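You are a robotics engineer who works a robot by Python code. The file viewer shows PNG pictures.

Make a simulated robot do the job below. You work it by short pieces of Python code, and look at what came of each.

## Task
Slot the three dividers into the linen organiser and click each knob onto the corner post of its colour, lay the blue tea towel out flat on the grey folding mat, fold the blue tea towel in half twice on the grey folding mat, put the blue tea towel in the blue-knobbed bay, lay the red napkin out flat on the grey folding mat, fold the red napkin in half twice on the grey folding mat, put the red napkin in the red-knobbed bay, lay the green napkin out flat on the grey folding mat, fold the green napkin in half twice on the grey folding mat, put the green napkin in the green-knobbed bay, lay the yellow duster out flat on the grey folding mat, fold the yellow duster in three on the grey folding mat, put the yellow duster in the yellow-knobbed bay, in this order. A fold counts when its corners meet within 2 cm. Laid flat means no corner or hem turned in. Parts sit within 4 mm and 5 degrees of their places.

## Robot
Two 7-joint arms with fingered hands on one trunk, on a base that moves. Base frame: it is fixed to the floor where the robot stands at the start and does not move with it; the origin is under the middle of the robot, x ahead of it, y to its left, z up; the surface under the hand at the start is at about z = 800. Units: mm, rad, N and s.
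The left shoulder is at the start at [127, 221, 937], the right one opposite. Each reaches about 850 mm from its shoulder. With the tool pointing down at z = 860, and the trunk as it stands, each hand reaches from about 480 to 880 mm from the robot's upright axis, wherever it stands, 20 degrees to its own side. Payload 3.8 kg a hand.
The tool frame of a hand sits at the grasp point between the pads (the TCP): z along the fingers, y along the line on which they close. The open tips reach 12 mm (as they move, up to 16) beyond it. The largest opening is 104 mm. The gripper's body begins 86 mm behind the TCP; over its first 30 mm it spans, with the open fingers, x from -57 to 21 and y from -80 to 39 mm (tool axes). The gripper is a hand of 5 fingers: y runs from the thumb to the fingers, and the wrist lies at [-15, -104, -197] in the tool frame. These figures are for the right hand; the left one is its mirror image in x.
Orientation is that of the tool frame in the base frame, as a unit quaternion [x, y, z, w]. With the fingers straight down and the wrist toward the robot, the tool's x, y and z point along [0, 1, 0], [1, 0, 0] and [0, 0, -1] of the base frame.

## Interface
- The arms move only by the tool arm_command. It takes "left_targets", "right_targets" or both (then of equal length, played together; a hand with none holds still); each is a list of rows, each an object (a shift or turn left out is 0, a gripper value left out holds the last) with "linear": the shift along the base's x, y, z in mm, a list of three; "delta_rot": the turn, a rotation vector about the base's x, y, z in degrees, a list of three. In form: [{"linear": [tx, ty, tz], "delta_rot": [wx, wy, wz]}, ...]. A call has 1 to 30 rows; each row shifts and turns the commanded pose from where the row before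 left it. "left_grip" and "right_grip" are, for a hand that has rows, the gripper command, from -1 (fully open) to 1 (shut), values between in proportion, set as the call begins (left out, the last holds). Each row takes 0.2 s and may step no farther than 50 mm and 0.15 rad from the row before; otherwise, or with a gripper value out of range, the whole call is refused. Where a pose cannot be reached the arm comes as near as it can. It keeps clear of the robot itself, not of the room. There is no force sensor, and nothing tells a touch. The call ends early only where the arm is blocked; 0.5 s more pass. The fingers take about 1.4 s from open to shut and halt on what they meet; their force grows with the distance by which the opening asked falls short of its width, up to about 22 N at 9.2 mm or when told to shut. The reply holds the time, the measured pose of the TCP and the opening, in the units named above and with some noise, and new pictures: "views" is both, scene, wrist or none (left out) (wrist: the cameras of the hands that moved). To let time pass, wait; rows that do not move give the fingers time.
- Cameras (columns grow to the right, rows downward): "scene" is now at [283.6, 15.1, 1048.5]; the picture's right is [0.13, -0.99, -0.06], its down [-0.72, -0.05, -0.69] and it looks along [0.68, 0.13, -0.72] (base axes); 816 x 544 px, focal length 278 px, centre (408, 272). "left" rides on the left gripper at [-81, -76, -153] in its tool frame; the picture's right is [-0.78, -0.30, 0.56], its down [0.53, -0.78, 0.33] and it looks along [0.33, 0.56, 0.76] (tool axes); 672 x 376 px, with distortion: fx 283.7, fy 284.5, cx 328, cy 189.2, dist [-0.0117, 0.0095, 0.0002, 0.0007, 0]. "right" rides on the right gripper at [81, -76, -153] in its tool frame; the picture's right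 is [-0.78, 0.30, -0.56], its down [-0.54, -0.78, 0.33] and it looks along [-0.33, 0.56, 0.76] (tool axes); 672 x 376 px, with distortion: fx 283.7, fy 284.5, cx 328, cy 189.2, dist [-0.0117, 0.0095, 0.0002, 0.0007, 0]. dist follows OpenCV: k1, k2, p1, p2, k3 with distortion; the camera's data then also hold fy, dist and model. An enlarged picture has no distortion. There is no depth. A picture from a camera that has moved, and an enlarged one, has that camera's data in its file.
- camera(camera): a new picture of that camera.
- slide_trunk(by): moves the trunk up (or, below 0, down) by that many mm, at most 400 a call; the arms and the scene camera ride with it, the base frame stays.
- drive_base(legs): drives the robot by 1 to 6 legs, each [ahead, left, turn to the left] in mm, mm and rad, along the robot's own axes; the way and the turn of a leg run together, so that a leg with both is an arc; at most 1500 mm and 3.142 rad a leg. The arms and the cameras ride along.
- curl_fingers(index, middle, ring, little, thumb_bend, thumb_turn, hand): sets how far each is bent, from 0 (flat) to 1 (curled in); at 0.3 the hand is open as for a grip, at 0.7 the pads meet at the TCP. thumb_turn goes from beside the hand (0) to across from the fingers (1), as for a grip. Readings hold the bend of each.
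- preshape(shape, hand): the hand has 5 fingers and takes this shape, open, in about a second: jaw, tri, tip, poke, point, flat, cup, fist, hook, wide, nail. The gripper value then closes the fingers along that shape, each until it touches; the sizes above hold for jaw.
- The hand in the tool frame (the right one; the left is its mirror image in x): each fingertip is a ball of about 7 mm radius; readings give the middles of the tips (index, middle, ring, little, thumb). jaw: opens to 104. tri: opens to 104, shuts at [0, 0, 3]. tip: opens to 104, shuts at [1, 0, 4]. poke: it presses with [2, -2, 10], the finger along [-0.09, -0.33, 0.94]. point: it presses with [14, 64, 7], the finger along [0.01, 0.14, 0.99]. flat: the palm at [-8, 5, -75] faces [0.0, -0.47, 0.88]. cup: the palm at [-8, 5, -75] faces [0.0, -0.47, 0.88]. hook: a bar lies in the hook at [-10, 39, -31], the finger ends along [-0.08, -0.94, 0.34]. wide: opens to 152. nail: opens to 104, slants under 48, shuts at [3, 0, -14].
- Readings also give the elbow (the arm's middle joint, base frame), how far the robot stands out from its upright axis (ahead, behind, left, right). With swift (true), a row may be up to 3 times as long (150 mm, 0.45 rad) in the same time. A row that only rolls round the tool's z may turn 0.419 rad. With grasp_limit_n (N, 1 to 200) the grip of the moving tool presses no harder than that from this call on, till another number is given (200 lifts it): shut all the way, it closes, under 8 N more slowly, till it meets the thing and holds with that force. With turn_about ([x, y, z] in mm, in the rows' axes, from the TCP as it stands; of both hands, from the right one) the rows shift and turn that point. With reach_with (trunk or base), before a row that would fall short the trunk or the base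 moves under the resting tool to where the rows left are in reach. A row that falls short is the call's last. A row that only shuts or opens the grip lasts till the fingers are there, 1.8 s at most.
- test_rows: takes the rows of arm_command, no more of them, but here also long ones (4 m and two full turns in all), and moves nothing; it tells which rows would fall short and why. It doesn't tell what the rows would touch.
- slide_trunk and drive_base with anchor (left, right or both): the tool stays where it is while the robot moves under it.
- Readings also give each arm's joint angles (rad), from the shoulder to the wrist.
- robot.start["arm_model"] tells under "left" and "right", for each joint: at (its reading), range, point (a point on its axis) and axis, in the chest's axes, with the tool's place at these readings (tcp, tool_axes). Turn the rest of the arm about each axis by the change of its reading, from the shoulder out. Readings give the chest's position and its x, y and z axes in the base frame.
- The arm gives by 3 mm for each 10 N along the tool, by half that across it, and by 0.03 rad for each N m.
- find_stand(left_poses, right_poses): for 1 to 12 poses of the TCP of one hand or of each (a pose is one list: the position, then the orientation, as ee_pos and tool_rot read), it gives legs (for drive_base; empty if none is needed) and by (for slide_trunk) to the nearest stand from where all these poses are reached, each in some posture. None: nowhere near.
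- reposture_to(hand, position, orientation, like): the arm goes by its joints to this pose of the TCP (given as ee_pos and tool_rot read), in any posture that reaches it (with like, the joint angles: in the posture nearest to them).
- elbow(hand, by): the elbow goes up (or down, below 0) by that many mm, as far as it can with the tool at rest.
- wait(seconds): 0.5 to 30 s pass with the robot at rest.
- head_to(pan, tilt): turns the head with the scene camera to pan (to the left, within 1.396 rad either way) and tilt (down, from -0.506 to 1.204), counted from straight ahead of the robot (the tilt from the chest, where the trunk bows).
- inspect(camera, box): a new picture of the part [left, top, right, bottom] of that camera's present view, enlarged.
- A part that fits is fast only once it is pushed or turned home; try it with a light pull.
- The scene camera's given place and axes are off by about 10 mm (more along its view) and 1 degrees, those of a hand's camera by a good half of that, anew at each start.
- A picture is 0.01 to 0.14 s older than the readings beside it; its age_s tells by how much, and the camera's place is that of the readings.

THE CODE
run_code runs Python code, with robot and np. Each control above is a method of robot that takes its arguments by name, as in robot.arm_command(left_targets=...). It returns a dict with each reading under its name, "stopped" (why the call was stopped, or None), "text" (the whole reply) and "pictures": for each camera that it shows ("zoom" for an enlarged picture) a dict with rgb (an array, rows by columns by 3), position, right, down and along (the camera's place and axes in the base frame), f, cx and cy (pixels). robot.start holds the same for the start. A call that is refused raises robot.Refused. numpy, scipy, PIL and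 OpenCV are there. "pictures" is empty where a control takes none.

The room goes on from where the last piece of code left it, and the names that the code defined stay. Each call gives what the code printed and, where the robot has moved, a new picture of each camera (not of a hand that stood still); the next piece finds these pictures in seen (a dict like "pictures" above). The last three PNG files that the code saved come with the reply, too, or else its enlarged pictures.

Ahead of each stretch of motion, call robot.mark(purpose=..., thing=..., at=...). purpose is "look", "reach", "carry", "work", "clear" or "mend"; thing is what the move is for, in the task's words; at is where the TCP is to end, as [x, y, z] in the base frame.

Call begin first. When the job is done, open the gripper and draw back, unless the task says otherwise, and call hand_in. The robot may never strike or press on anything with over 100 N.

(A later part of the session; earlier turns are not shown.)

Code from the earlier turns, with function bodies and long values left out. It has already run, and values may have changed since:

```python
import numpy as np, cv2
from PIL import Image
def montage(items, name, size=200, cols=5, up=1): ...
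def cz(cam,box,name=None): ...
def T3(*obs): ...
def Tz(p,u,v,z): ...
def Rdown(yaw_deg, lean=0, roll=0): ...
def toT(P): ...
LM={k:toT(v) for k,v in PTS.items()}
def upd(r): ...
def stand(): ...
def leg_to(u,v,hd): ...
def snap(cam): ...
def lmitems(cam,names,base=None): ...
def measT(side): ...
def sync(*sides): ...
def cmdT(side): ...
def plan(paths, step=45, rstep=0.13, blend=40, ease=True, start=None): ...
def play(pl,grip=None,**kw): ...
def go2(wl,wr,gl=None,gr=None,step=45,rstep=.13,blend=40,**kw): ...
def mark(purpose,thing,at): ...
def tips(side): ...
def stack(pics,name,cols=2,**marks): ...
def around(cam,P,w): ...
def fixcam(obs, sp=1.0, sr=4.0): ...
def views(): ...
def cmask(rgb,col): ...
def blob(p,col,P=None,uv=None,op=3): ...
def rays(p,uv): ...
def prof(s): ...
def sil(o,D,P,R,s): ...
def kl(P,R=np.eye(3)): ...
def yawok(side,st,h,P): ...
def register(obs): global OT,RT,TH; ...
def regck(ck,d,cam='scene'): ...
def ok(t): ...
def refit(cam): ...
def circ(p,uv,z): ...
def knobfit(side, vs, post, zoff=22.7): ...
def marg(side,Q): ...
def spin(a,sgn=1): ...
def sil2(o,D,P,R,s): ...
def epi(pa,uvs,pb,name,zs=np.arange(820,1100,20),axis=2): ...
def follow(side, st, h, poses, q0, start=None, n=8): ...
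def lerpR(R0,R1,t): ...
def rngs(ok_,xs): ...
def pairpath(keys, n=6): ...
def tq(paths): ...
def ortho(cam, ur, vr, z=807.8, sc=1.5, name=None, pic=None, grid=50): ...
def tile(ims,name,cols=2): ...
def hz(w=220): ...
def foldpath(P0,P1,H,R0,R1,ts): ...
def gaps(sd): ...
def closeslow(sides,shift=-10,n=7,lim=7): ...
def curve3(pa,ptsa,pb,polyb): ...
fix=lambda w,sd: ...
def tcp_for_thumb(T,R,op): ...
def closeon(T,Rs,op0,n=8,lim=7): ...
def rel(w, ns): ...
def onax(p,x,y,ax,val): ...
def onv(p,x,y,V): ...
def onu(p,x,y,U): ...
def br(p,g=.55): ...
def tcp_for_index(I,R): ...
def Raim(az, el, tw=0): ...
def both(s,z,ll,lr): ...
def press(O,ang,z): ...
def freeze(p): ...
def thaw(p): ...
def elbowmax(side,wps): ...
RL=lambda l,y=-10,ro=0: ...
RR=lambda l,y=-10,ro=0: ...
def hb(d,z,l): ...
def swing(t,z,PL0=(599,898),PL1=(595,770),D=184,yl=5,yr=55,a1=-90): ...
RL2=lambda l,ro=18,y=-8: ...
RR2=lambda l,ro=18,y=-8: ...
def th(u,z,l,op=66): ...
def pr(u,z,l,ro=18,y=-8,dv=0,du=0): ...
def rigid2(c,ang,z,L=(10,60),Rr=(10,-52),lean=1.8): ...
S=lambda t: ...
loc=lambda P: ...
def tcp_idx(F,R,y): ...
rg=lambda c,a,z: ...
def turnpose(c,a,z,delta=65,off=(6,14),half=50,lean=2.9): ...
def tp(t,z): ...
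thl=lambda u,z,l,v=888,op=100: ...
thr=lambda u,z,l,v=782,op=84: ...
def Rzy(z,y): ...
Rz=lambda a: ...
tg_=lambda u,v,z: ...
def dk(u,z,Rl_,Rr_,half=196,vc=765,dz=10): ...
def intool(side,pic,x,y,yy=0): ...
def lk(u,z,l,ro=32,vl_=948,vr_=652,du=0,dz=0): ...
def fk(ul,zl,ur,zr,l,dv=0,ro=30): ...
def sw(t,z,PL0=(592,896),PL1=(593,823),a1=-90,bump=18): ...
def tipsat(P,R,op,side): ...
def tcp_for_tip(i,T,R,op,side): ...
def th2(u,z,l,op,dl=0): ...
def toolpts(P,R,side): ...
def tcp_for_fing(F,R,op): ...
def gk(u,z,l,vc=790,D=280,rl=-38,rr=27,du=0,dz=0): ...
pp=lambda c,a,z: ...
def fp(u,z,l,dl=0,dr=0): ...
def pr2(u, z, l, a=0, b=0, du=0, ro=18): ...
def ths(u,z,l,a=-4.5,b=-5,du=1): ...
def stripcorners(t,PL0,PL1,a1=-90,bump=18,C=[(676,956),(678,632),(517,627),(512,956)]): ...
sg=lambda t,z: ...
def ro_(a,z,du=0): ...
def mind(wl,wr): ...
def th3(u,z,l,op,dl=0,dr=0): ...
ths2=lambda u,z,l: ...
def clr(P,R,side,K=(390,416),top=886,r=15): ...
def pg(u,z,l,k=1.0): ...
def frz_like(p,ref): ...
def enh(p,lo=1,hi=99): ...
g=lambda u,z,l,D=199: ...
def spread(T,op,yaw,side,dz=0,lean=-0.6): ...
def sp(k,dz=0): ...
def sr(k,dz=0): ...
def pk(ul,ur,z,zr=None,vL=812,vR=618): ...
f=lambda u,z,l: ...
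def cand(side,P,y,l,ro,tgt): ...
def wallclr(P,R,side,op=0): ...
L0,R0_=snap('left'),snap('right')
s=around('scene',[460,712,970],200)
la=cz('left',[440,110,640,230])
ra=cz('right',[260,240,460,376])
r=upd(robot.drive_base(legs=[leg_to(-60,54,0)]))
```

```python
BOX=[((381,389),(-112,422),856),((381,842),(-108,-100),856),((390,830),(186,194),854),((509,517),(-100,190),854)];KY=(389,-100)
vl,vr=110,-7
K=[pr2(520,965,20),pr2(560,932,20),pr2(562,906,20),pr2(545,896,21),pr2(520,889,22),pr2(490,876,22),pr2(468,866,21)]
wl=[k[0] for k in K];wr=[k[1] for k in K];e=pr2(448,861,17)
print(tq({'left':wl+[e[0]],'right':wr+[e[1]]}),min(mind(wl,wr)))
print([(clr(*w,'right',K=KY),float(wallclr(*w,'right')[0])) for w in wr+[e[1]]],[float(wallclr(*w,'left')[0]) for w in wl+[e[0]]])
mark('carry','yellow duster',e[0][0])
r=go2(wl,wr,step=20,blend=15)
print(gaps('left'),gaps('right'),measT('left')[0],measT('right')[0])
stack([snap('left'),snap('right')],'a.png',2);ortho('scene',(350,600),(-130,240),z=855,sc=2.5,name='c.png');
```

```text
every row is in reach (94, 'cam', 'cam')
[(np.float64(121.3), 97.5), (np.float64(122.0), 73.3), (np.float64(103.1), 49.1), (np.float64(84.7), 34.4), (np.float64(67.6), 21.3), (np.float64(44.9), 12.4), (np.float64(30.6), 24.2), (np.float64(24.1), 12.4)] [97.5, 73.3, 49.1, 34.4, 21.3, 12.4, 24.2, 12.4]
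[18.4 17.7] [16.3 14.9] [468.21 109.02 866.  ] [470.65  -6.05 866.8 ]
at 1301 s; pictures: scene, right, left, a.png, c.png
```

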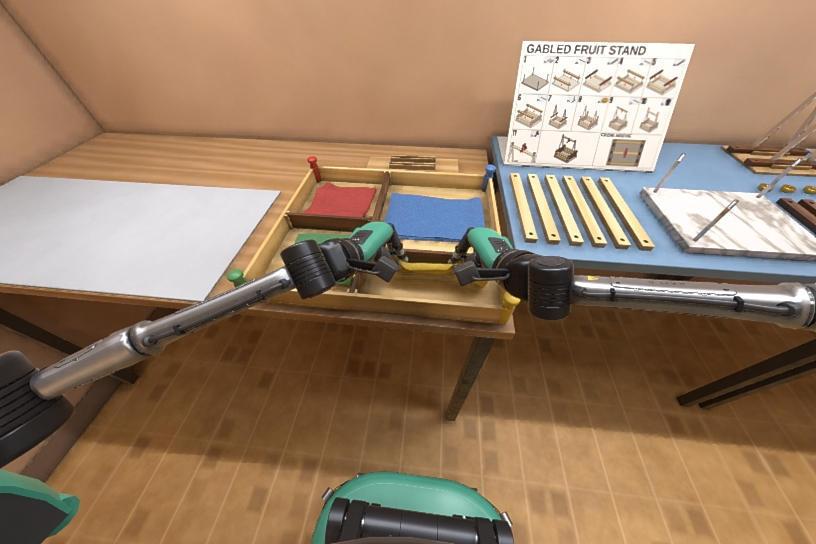

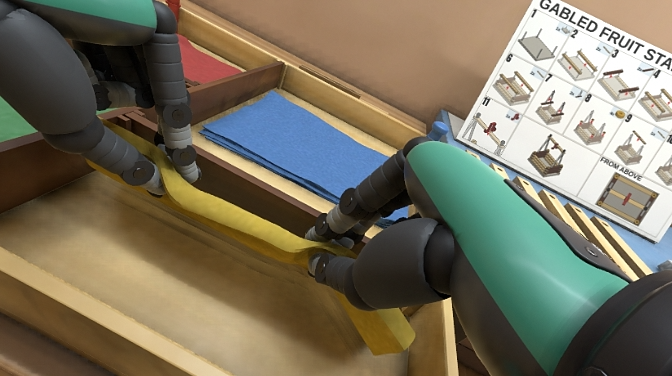

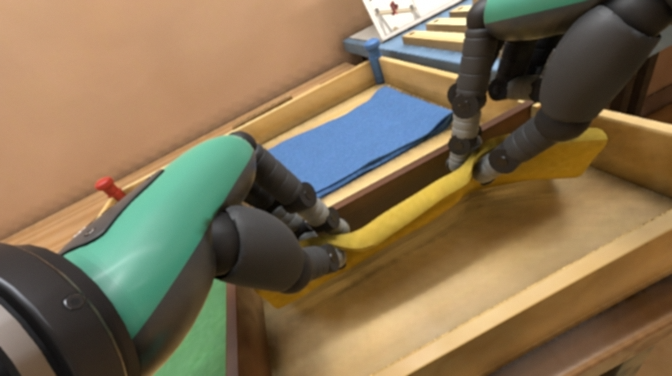

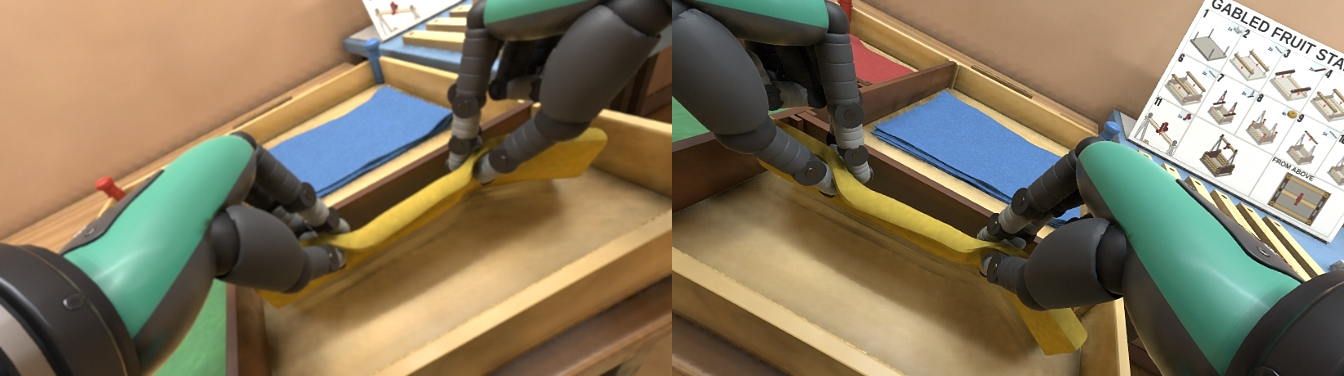

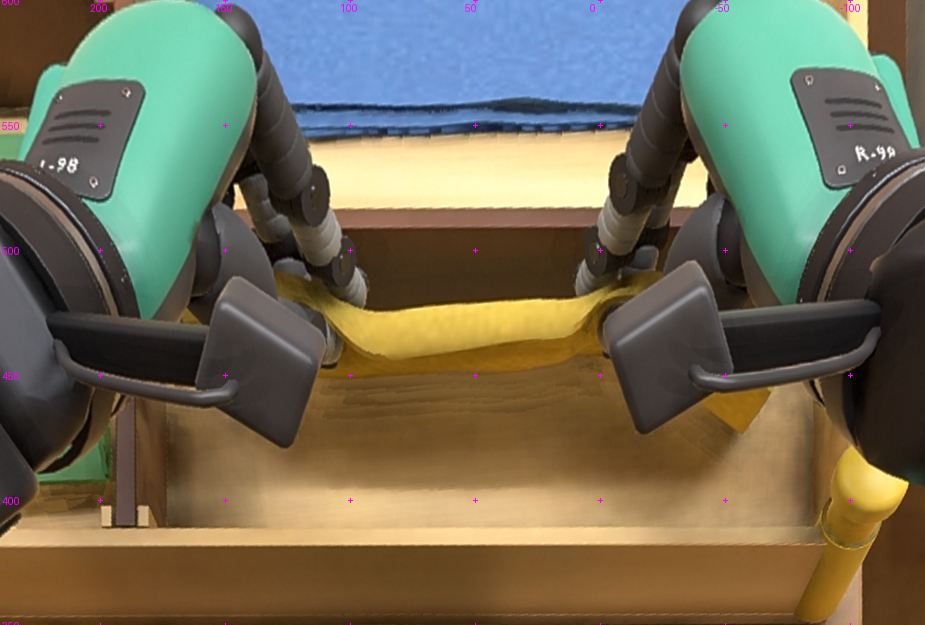

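```python
L0,R0_=snap('left'),snap('right')
la=cz('left',[470,105,630,195]);ra=cz('right',[300,270,450,370]);lb=cz('left',[230,235,370,320]);rb=cz('right',[60,105,200,205])
stack([br(la,.7),br(ra,.7),br(lb,.7),br(rb,.7)],'a.png',2)
print('R low',T3((L0,584,177),(R0_,374,355)),'R top',T3((L0,606,138),(R0_,415,338)))
s=cz('scene',[360,235,520,320]);stack([br(s,.8)],'b.png',1)
```

```text
R low (array([437.44, -60.52, 839.82]), [0.2, 0.2]) R top (array([438.42, -70.59, 866.59]), [2.6, 2.6])
at 1301 s; pictures: a.png, b.png
```

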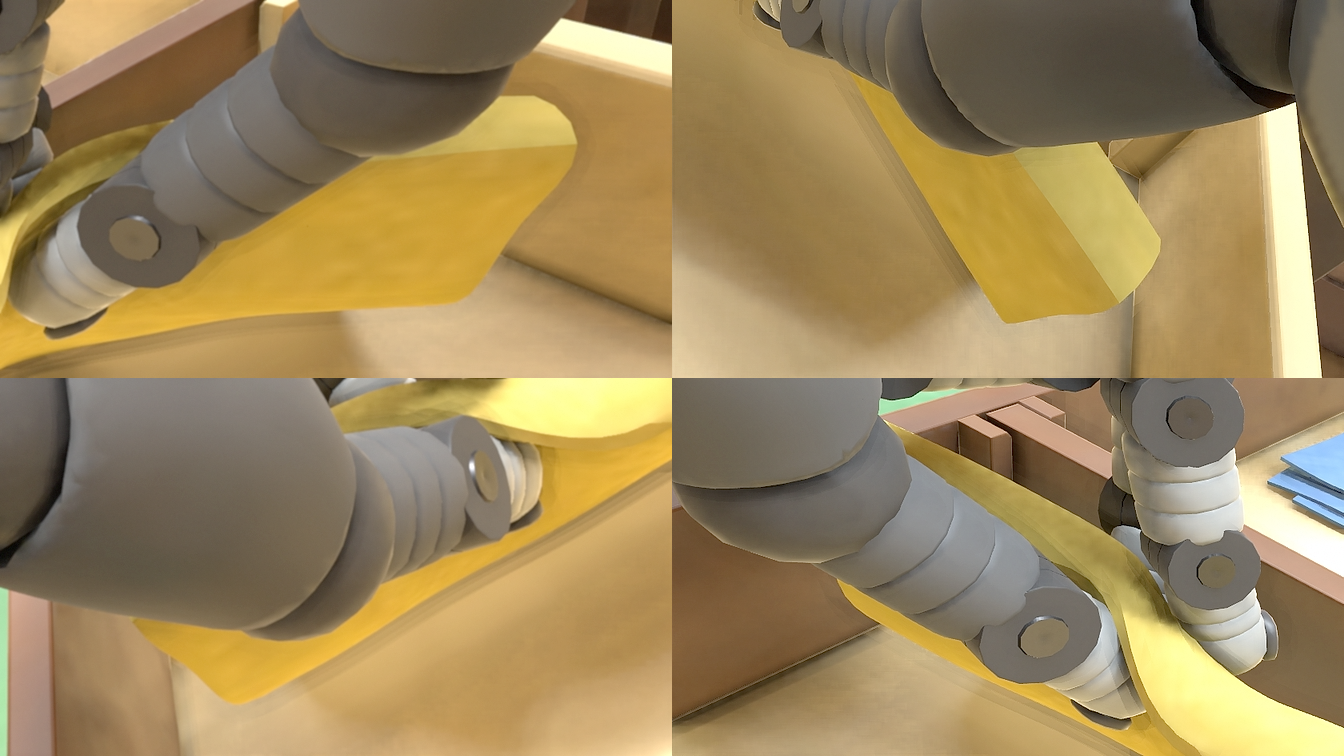

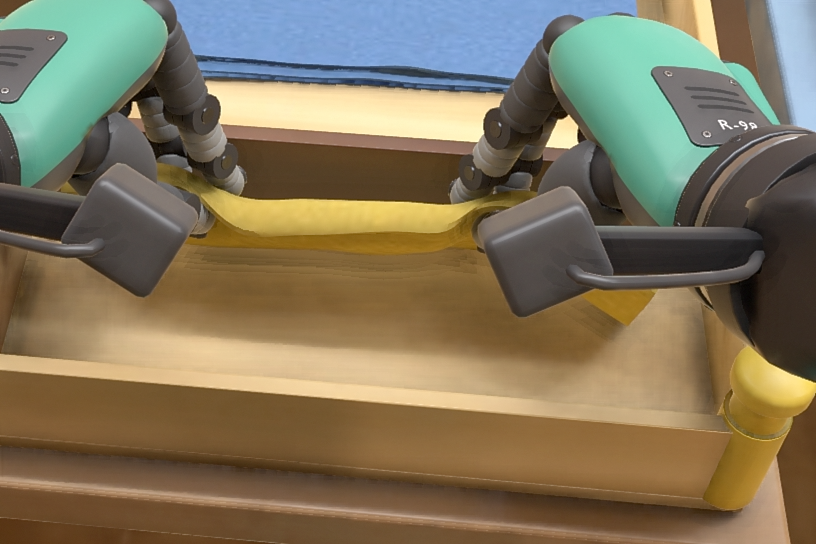

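```python
h=curve3(L0,[(380,252),(420,226),(455,200)],R0_,[(165,205),(200,230),(250,256),(300,275),(330,285)])
K=[pr2(461,863,21),pr2(455,860,20)];print(float(wallclr(*K[-1][1],'right')[0]),clr(*K[-1][1],'right',K=KY))
r=play({'left':[k[0] for k in K],'right':[k[1] for k in K]})
print(gaps('left'),gaps('right'),measT('left')[0],measT('right')[0])
L0,R0_=snap('left'),snap('right');stack([L0,R0_],'a.png',2);s=cz('scene',[360,235,520,320]);stack([br(s,.8)],'b.png',1)
```

```text
(380, 252) [  0. 166. 206.] [435.9  82.9 871.9]
(420, 226) [  0. 165. 205.] [412.1  64.8 903.1]
(455, 200) [  1. 165. 205.] [398.8  53.9 921.2]
14.9 22.4
[17.9 17.7] [16.3 14.9] [455.32 109.99 859.4 ] [456.5   -6.73 861.1 ]
at 1302 s; pictures: scene, right, left, a.png, b.png
```

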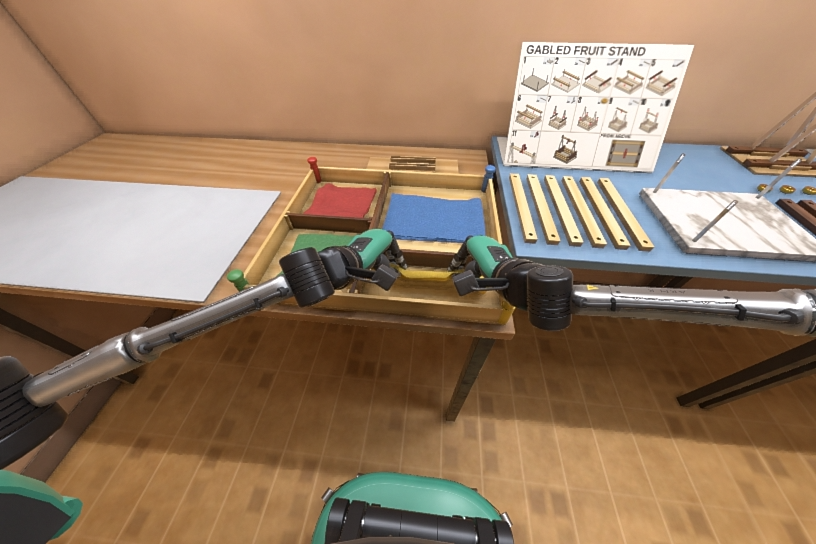

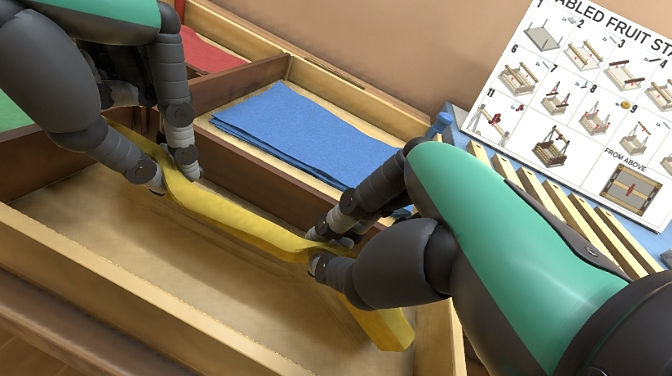

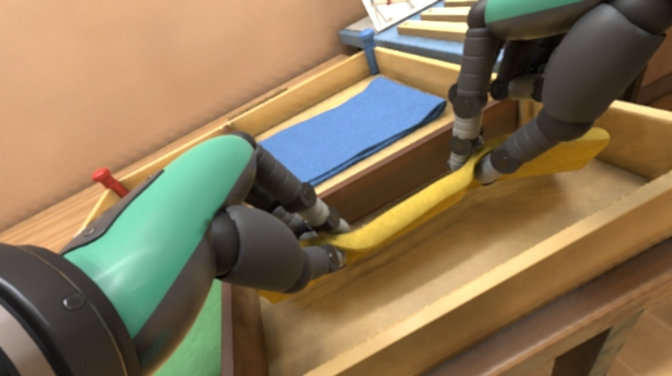

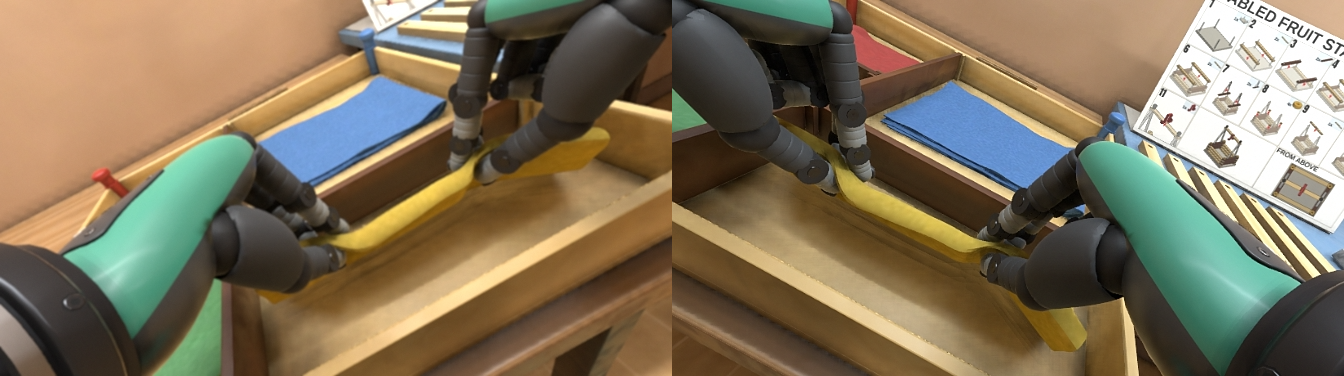

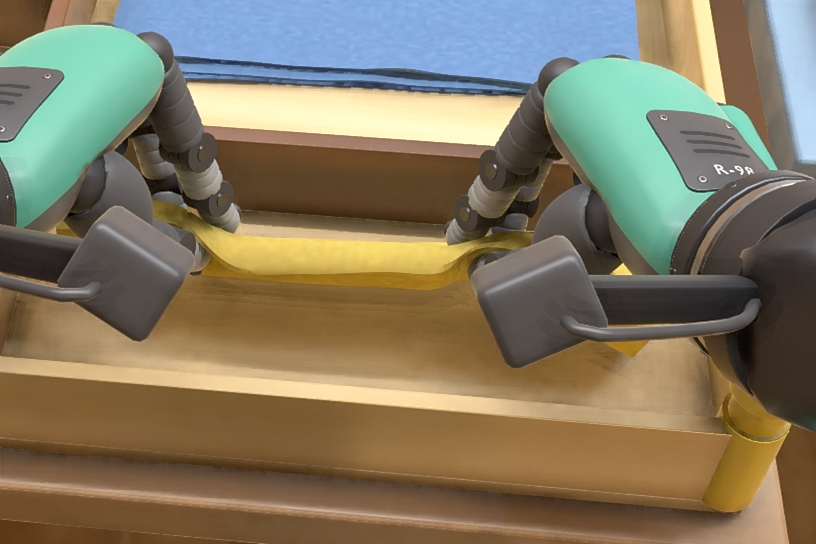

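```python
K=[pr2(457,863,20),pr2(456,868,20),pr2(447,879,20),pr2(433,896,20),pr2(421,918,19),pr2(412,945,18,3,-3),pr2(405,965,17,6,-6)]
wl=[k[0] for k in K];wr=[k[1] for k in K];print(tq({'left':wl,'right':wr}))
print([(float(clr(*w,'right',K=KY)),float(wallclr(*w,'right',36)[0])) for w in wr])
mark('clear','yellow duster',wl[-1][0])
r=play({'left':wl,'right':wr},{'left':36,'right':36},grasp_limit_n=200)
L0,R0_=snap('left'),snap('right');stack([L0,R0_],'a.png',2);s=cz('scene',[350,230,530,330]);stack([br(s,.8)],'b.png',1)
```

```text
every row is in reach
[(25.6, 9.9), (29.7, 13.0), (34.9, 19.6), (44.8, 27.2), (56.5, 43.5), (78.3, 70.2), (96.2, 90.6)]
at 1304 s; pictures: scene, right, left, a.png, b.png
```

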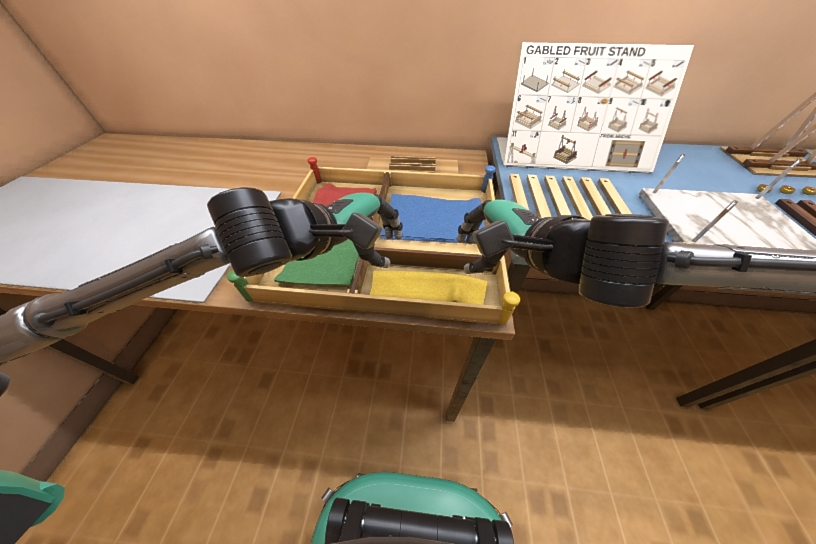

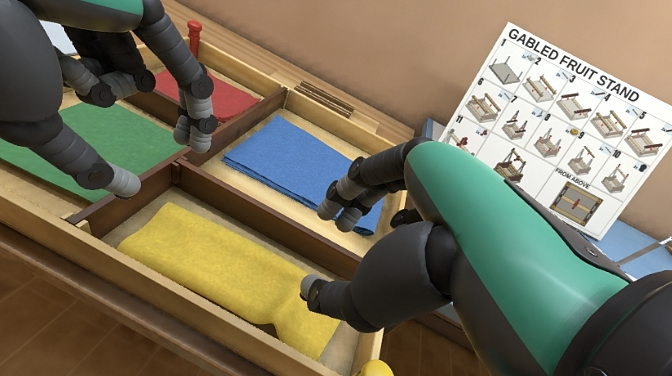

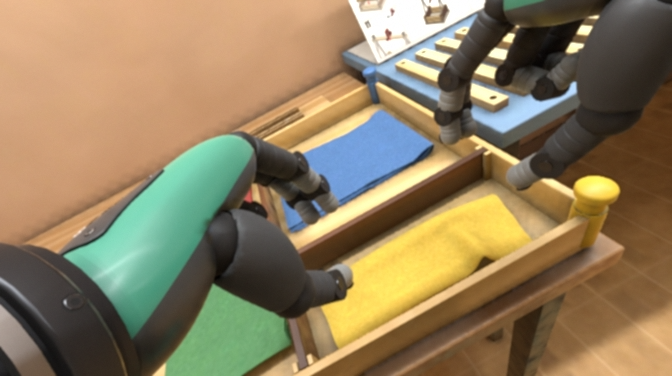

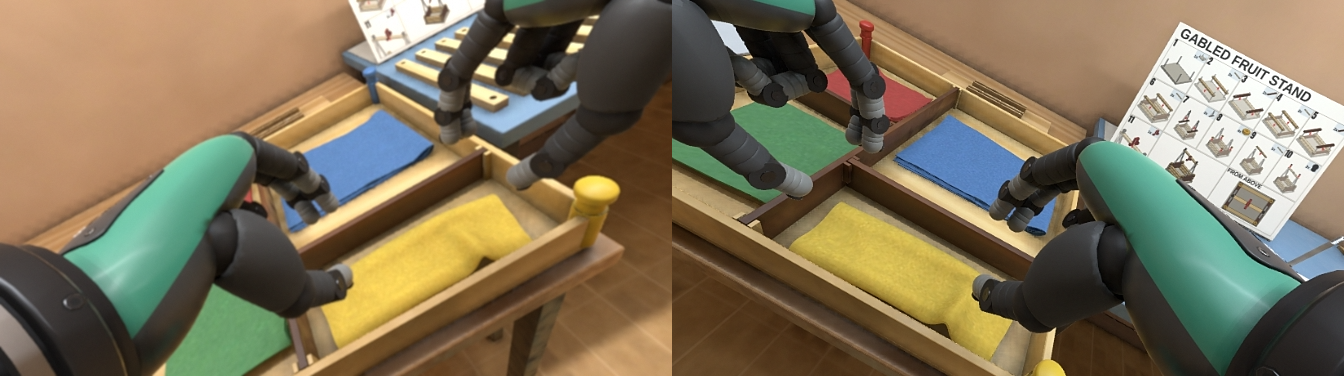

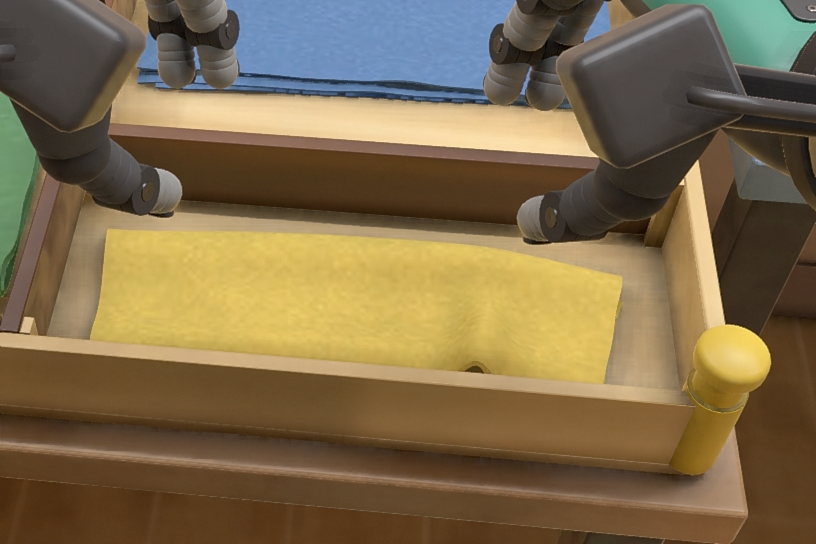

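```python
la=around('left',[450,-35,820],150);ra=around('right',[440,-30,820],170);lb=around('left',[450,160,815],150);rb=around('right',[450,160,815],130)
stack([br(la,.8),br(ra,.8),br(lb,.8),br(rb,.8)],'a.png',2)
o1=ortho('right',(380,520),(-110,200),z=819,sc=3,pic=snap('right'))[0];o2=ortho('left',(380,520),(-110,200),z=819,sc=3,pic=snap('left'))[0];o3=ortho('scene',(380,520),(-110,200),z=819,sc=3)[0]
im=Image.new('RGB',(930,1260));[im.paste(o,(0,420*i)) for i,o in enumerate((o1,o2,o3))];im.save('c.png')
sa=cz('scene',[455,270,505,303]);sb=cz('scene',[355,262,405,295]);stack([sb,sa],'b.png',2)
```

```text
at 1304 s; pictures: a.png, c.png, b.png
```

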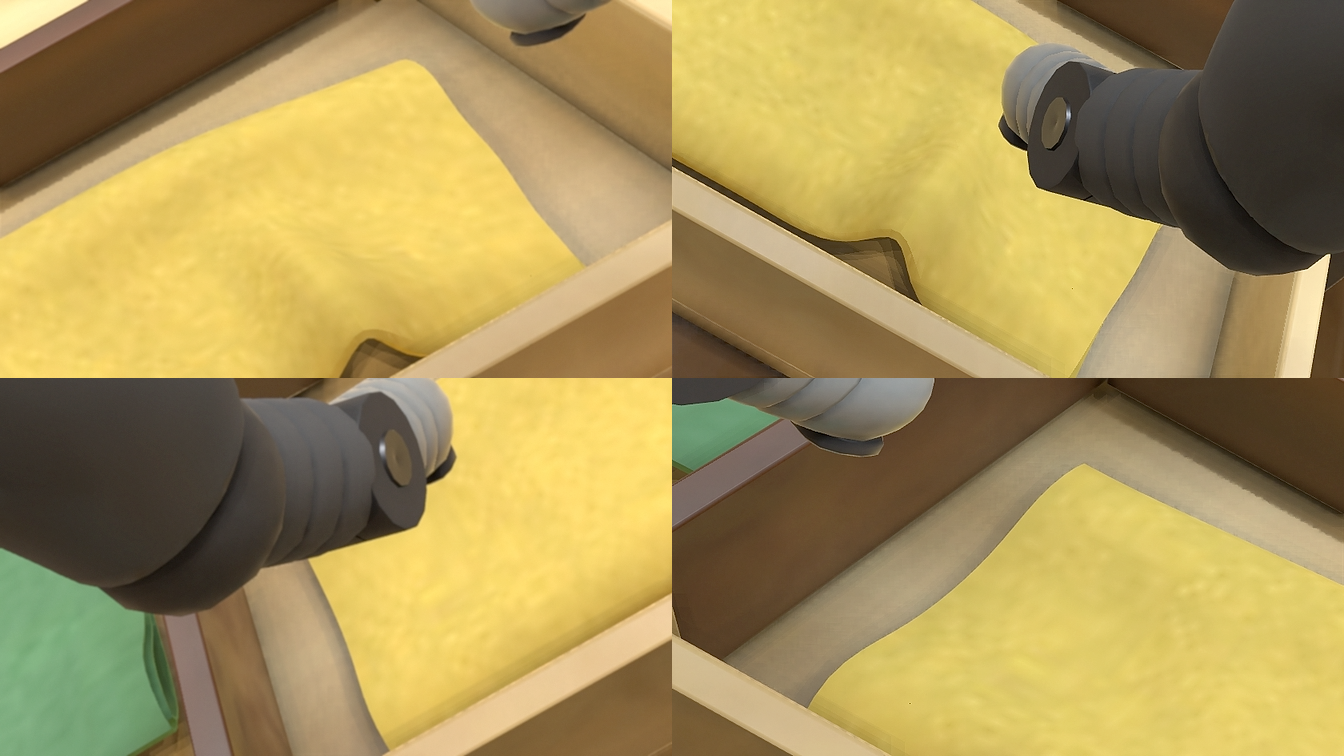

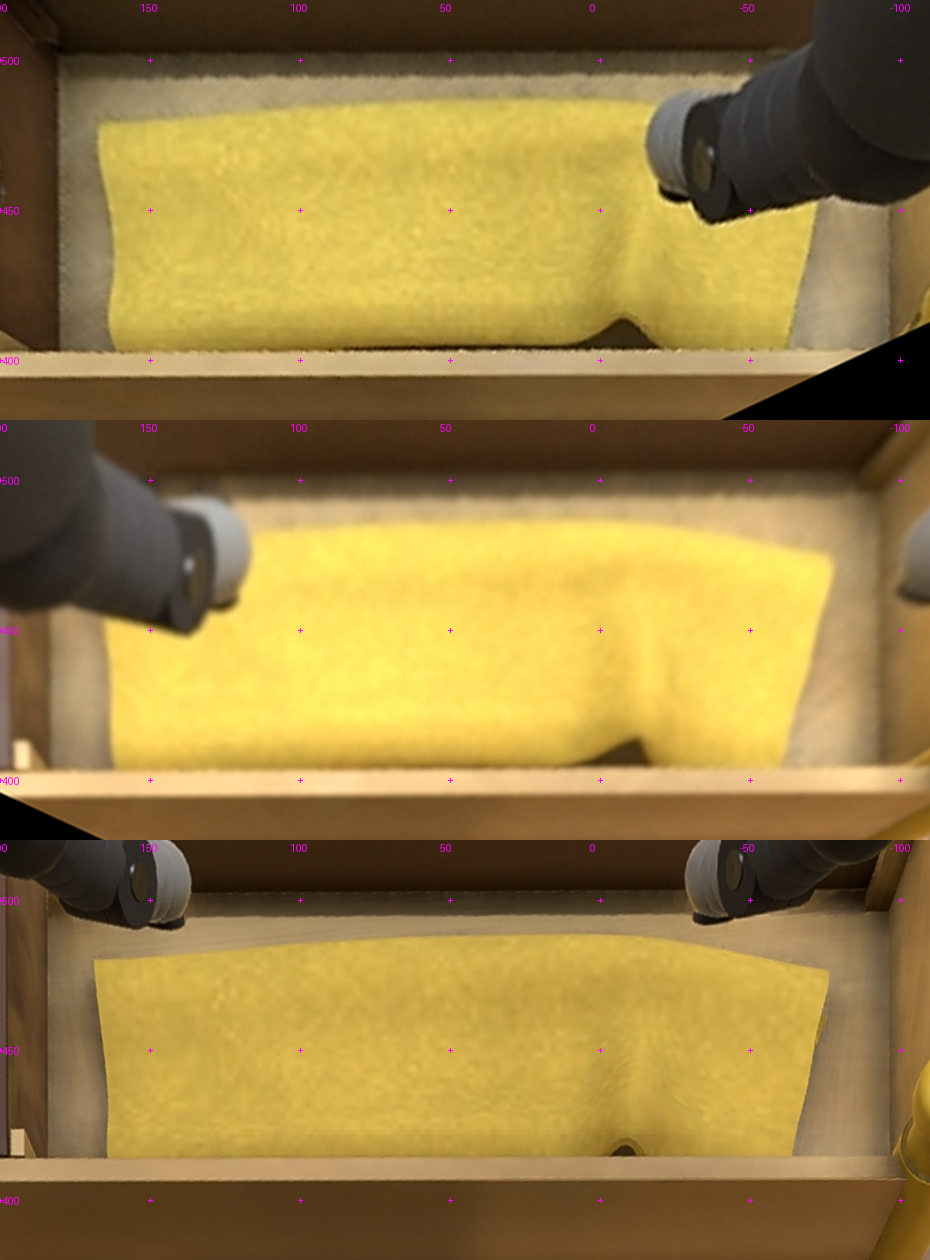

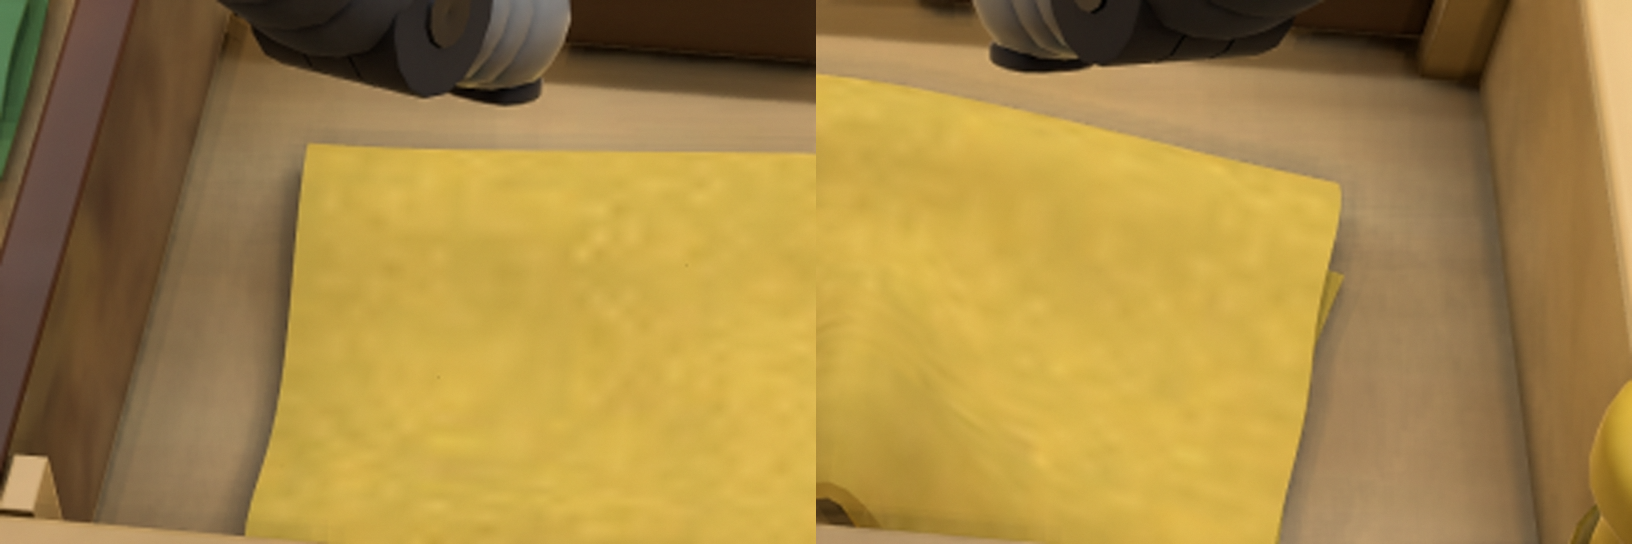

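```python
print('R bottom',Tz(sa,526,274,813.5),'R ridge1',Tz(sa,524,185,819),T3((sa,524,185),(la,415,60)))
print('hump',T3((la,372,330),(ra,222,232)))
def cand2(side,P,y,l,ro,tgt,op=36):
    R=Rdown(y,l,ro);P=np.array(P,float);sx=1 if side=='right' else -1
    cam=P+R@[81*sx,-76,-153];d=np.array(tgt)-cam;dt=R.T@d
    ri=np.array([-.78,.30*sx,-.56*sx]);dn=np.array([-.54*sx,-.78,.33]);al=np.array([-.33*sx,.56,.76])
    px=(328+284*dt@ri/(dt@al),189+284*dt@dn/(dt@al));P0,R0=cmdT(side)
    W=[(P0+(P-P0)*t,lerpR(R0,R,t)) for t in (.33,.66,1)]
    print(side,P,y,l,ro,'cam',cam.round(),'el',round(np.degrees(np.arctan2(-d[2],abs(d[1])))),'px',np.round(px),'wrist',toolpts(P,R,side)['wrist'],'knob',clr(P,R,side,K=KY if side=='right' else (390,410)),'wall',float(wallclr(P,R,side,op)[0]),tq({side:W})[:40])
for P,y,l,ro in [([510,150,915],-70,22,0),([515,140,920],-75,26,0),([500,160,920],-60,20,-5)]: cand2('left',P,y,l,ro,[435,165,816])
for P,y,l,ro in [([510,-60,920],80,25,0),([505,-50,925],88,28,0),([500,-65,920],88,20,0)]: cand2('right',P,y,l,ro,[440,-75,816])
cand2('right',[421,-10,827.5],90,0,0,[440,-75,816],50);cand2('right',[423,-17,827.5],90,0,0,[440,-75,816],64)
```

```text
R bottom [465.76 -76.82 813.5 ] R ridge1 [476.37 -76.19 819.  ] (array([469.98, -74.06, 825.33]), [0.9, 0.9])
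hump (array([405.82,  -6.37, 839.59]), [0.4, 0.4])
left [510. 150. 915.] -70 22 0 cam [ 390.  242. 1028.] el 70 px [510. 319.] wrist [ 466.  315. 1059.] knob 152.9 wall 40.9 every row is in reach
left [515. 140. 920.] -75 26 0 cam [ 402.  250. 1024.] el 68 px [532. 336.] wrist [ 483.  318. 1051.] knob 152.1 wall 43.9 every row is in reach
left [500. 160. 920.] -60 20 -5 cam [ 379.  235. 1044.] el 73 px [480. 324.] wrist [ 446.  318. 1068.] knob 153.6 wall 46.6 every row is in reach
right [510. -60. 920.] 80 25 0 cam [ 407. -177. 1027.] el 64 px [150. 309.] wrist [ 494. -237. 1055.] knob 94.2 wall 44.4 every row is in reach
right [505. -50. 925.] 88 28 0 cam [ 419. -186. 1024.] el 62 px [146. 321.] wrist [ 514. -235. 1050.] knob 96.5 wall 48.3 every row is in reach
right [500. -65. 920.] 88 20 0 cam [ 415. -186. 1038.] el 63 px [176. 284.] wrist [ 509. -231. 1070.] knob 93.0 wall 45.6 every row is in reach
right [421.  -10.  827.5] 90 0 0 cam [340. -86. 980.] el 86 px [309. 361.] wrist [ 436. -114. 1024.] knob 20.2 wall 19.0 every row is in reach
right [423.  -17.  827.5] 90 0 0 cam [342. -93. 980.] el 84 px [311. 347.] wrist [ 438. -121. 1024.] knob 16.0 wall 14.4 every row is in reach
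at 1304 s; pictures: scene
```

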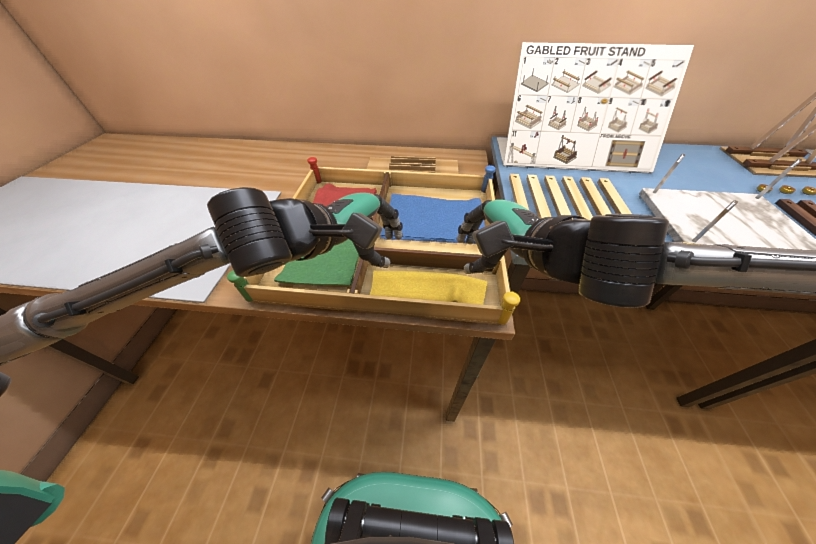

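```python
Rs=Rdown(90,0.5,0);Ps=np.array([427,-6,827.5]);opS=50
wl=[([455,140,945],Rdown(-38,19,-10)),([510,150,915],Rdown(-70,22,0)),([510,150,915],Rdown(-70,22,0))]
wr=[([420,-10,940],Rdown(50,8,9)),(Ps+[0,0,62],Rs),(Ps+[0,0,22],Rs)]
print(min(mind(wl,wr)),[float(clr(*w,'right',K=KY)) for w in plan({'right':wr},25,.12,25)['right']])
mark('reach','hump in the yellow duster',Ps)
r=go2(wl,wr,gr=opS,step=25,rstep=.12,blend=25)
print(np.round([toT(t) for t in tips('right')[[0,1,4]]],1))
lb=around('left',[440,165,816],130);s=cz('scene',[420,240,560,333]);stack([br(lb,.8),s],'a.png',2)
```

```text
(116, 'cam', 'cam') [95.9, 91.2, 86.5, 82.3, 78.5, 75.0, 71.0, 64.8, 59.1, 54.4, 50.9, 48.5, 45.5, 35.0, 30.0]
[[420.7  26.3 845.1]
 [438.   26.5 845.6]
 [428.6 -38.4 845.2]]
at 1308 s; pictures: scene, right, left, a.png
```

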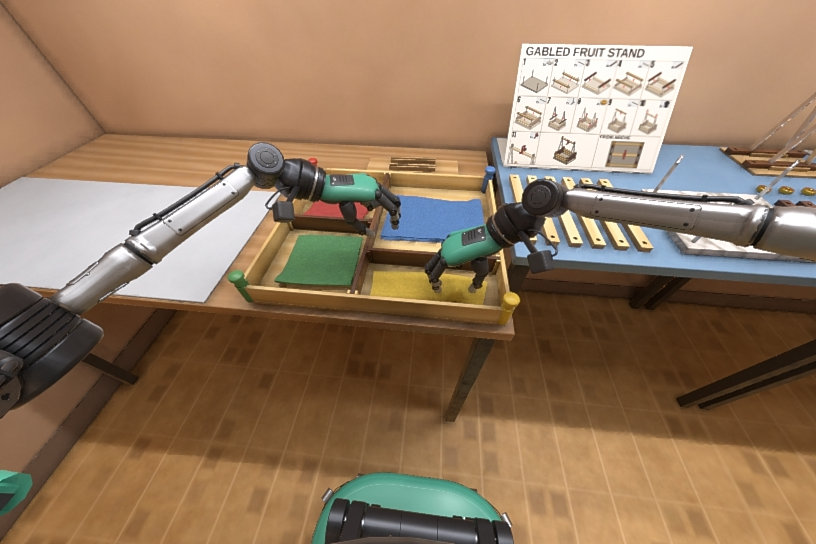

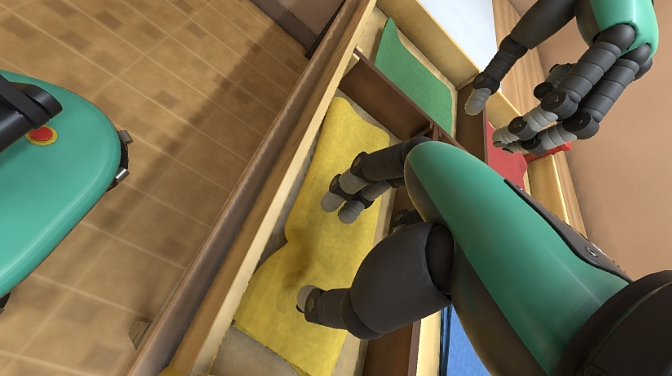

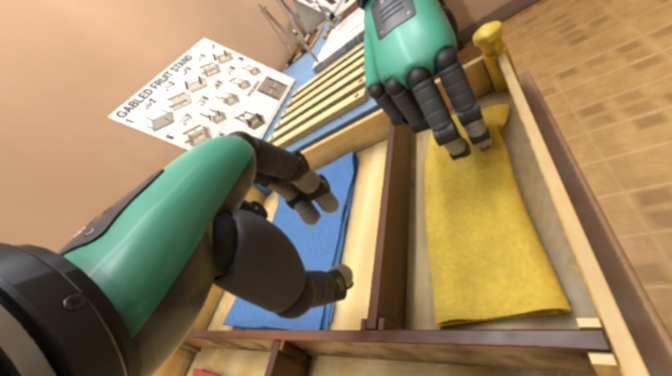

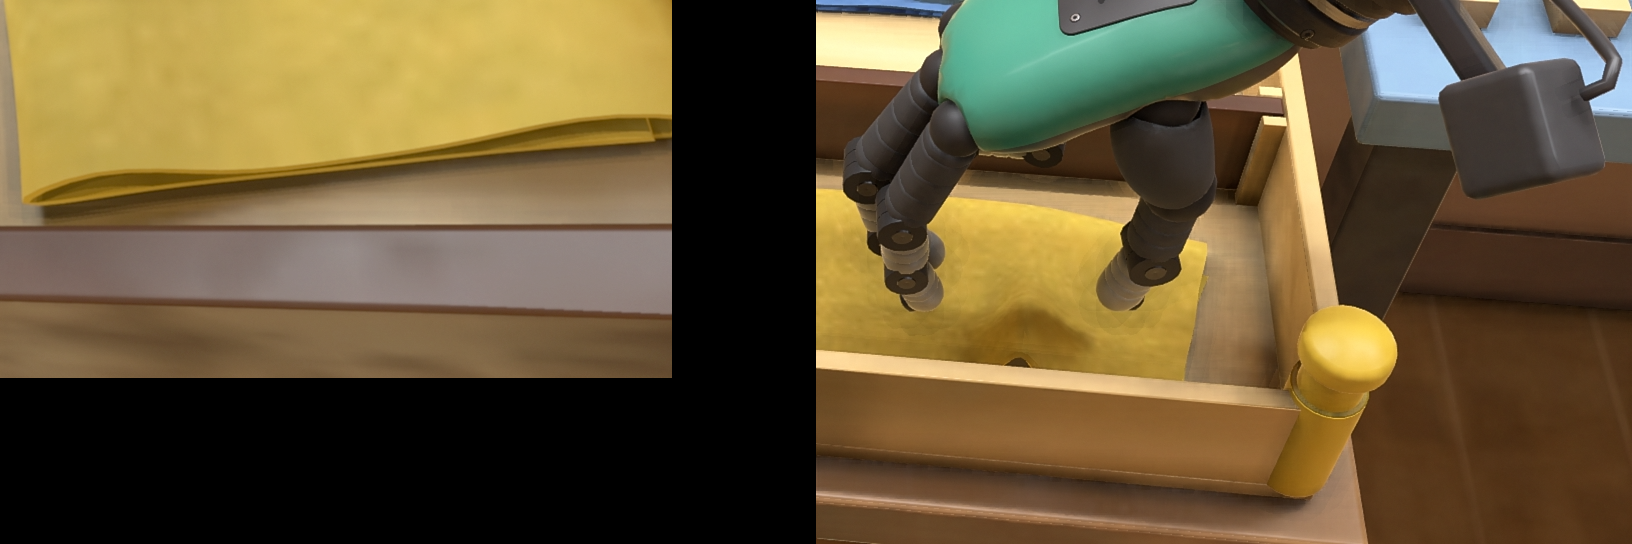

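```python
mark('work','hump in the yellow duster',Ps+[3,-8,0])
r=play({'right':[(Ps+[0,0,12],Rs),(Ps+[0,0,4],Rs),(Ps,Rs)]})
print(np.round([toT(t) for t in tips('right')[[0,1,4]]],1))
Rs2=Rdown(93,0.5,0)
r=play({'right':[(Ps+[1,-3,0],lerpR(Rs,Rs2,.4)),(Ps+[2,-6,0],lerpR(Rs,Rs2,.8)),(Ps+[3,-8,0],Rs2)]},{'right':opS+16})
print(np.round([toT(t) for t in tips('right')[[0,1,4]]],1))
s=cz('scene',[420,240,560,333]);stack([snap('right'),s],'a.png',2)
```

```text
[[421.3  24.4 821.6]
 [438.6  24.5 822.1]
 [429.1 -40.3 821.6]]
[[421.9  25.9 823.8]
 [439.   26.4 823. ]
 [433.7 -54.5 822.5]]
at 1310 s; pictures: scene, right, a.png
```

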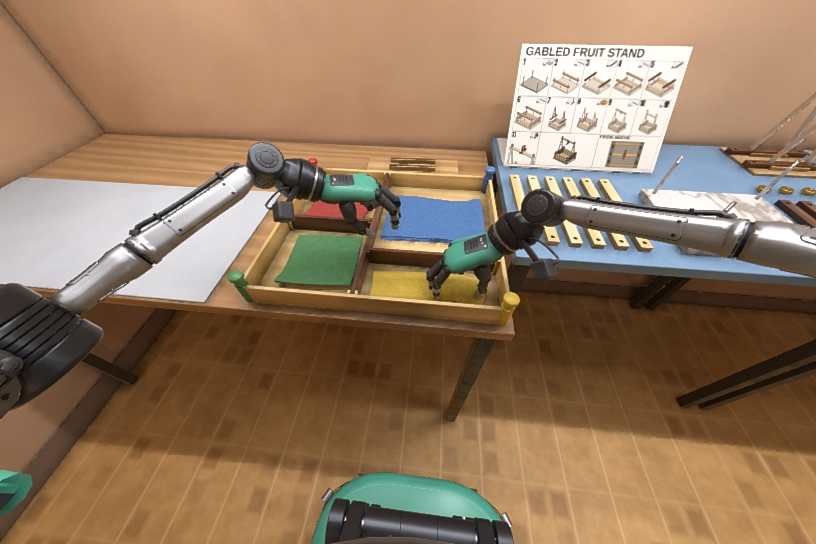

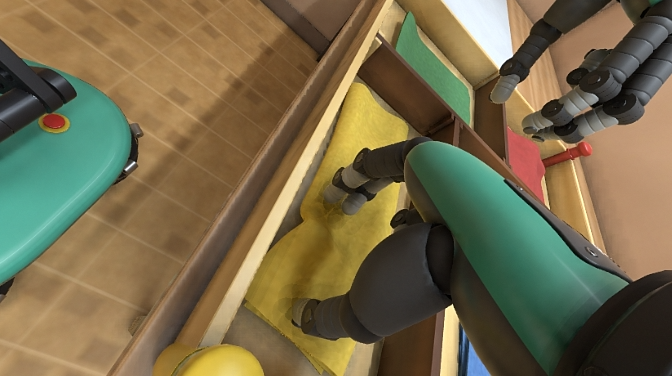

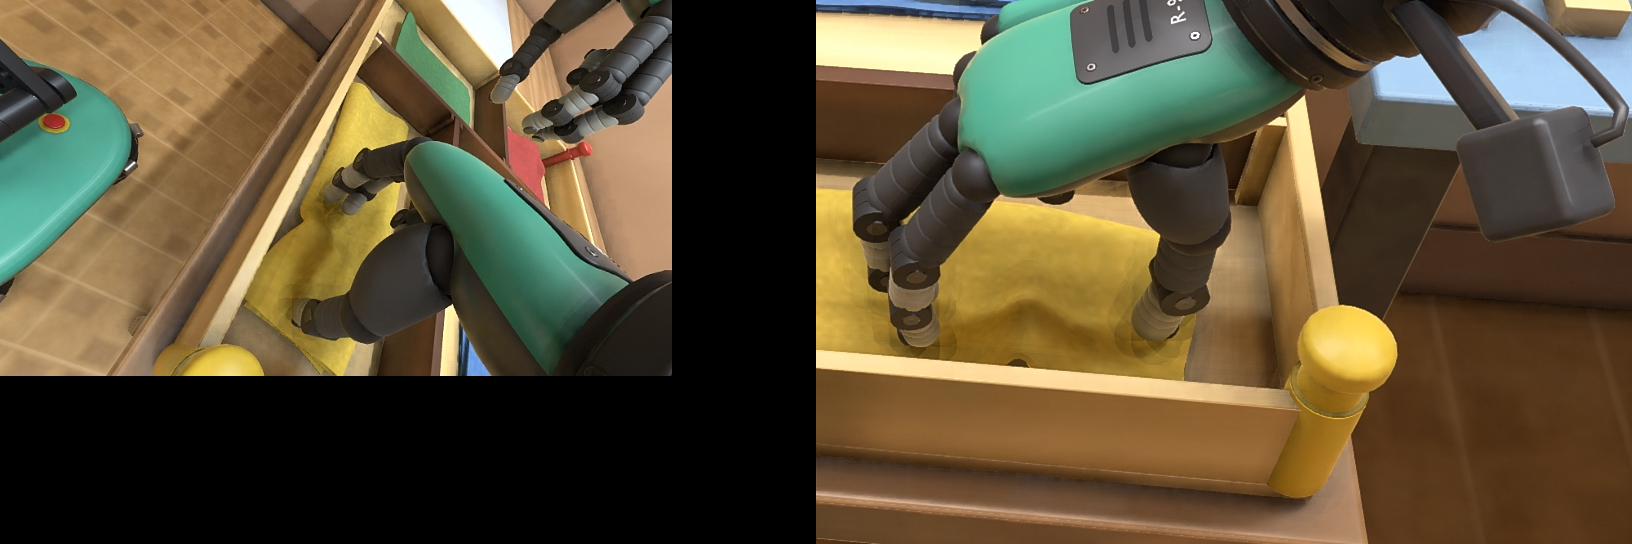

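```python
R0_=snap('right');ra=cz('right',[220,200,400,376]);stack([br(ra,.8)],'a.png',1)
ortho('right',(380,520),(-110,200),z=817,sc=3,pic=R0_,name='c.png');
print(Tz(R0_,245,303,816),Tz(R0_,303,222,832))
```

```text
[402.13 -62.16 816.  ] [407.67  -9.22 832.  ]
at 1310 s; pictures: a.png, c.png
```

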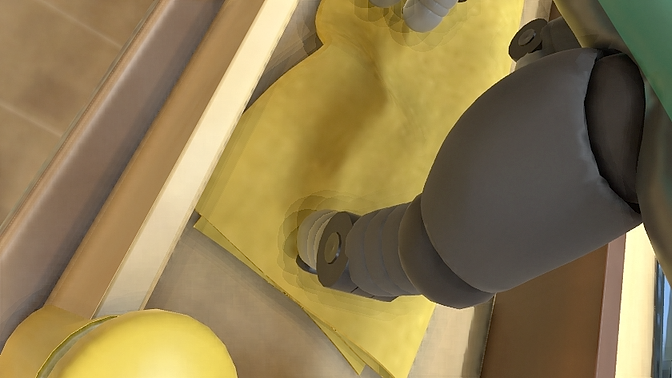

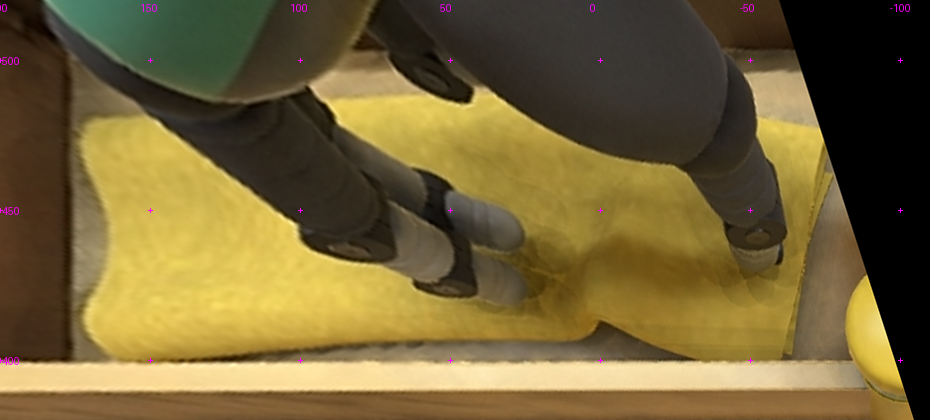

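```python
Ps=np.array([427,-5,822.3]);print(clr(Ps+[3,-8,0],Rs2,'right',K=KY),wallclr(Ps+[3,-8,0],Rs2,'right',66))
P0,R0=cmdT('right')
mark('work','hump in the yellow duster',Ps+[3,-8,0])
r=play({'right':[(P0+[0,0,9],R0)]})
r=play({'right':[(Ps+[1,-3,16],Rs),(Ps+[0,0,16],Rs)]},{'right':opS})
r=play({'right':[(Ps+[0,0,7],Rs),(Ps+[0,0,2],Rs),(Ps,Rs)]})
print(np.round([toT(t) for t in tips('right')[[0,1,4]]],1))
r=play({'right':[(Ps+[1,-3,0],lerpR(Rs,Rs2,.4)),(Ps+[2,-6,0],lerpR(Rs,Rs2,.8)),(Ps+[3,-8,0],Rs2)]},{'right':opS+16})
print(np.round([toT(t) for t in tips('right')[[0,1,4]]],1))
R0_=snap('right');s=cz('scene',[420,240,560,333]);stack([R0_,s],'a.png',2);ortho('right',(380,520),(-110,200),z=817,sc=3,pic=R0_,name='c.png');
```

```text
23.9 (np.float64(12.6), 0, 1)
[[421.1  26.8 819.4]
 [437.6  28.1 819.1]
 [428.8 -38.7 819.1]]
[[422.   26.3 820.4]
 [438.6  26.4 820.2]
 [433.6 -59.2 820.8]]
at 1314 s; pictures: scene, right, a.png, c.png
```

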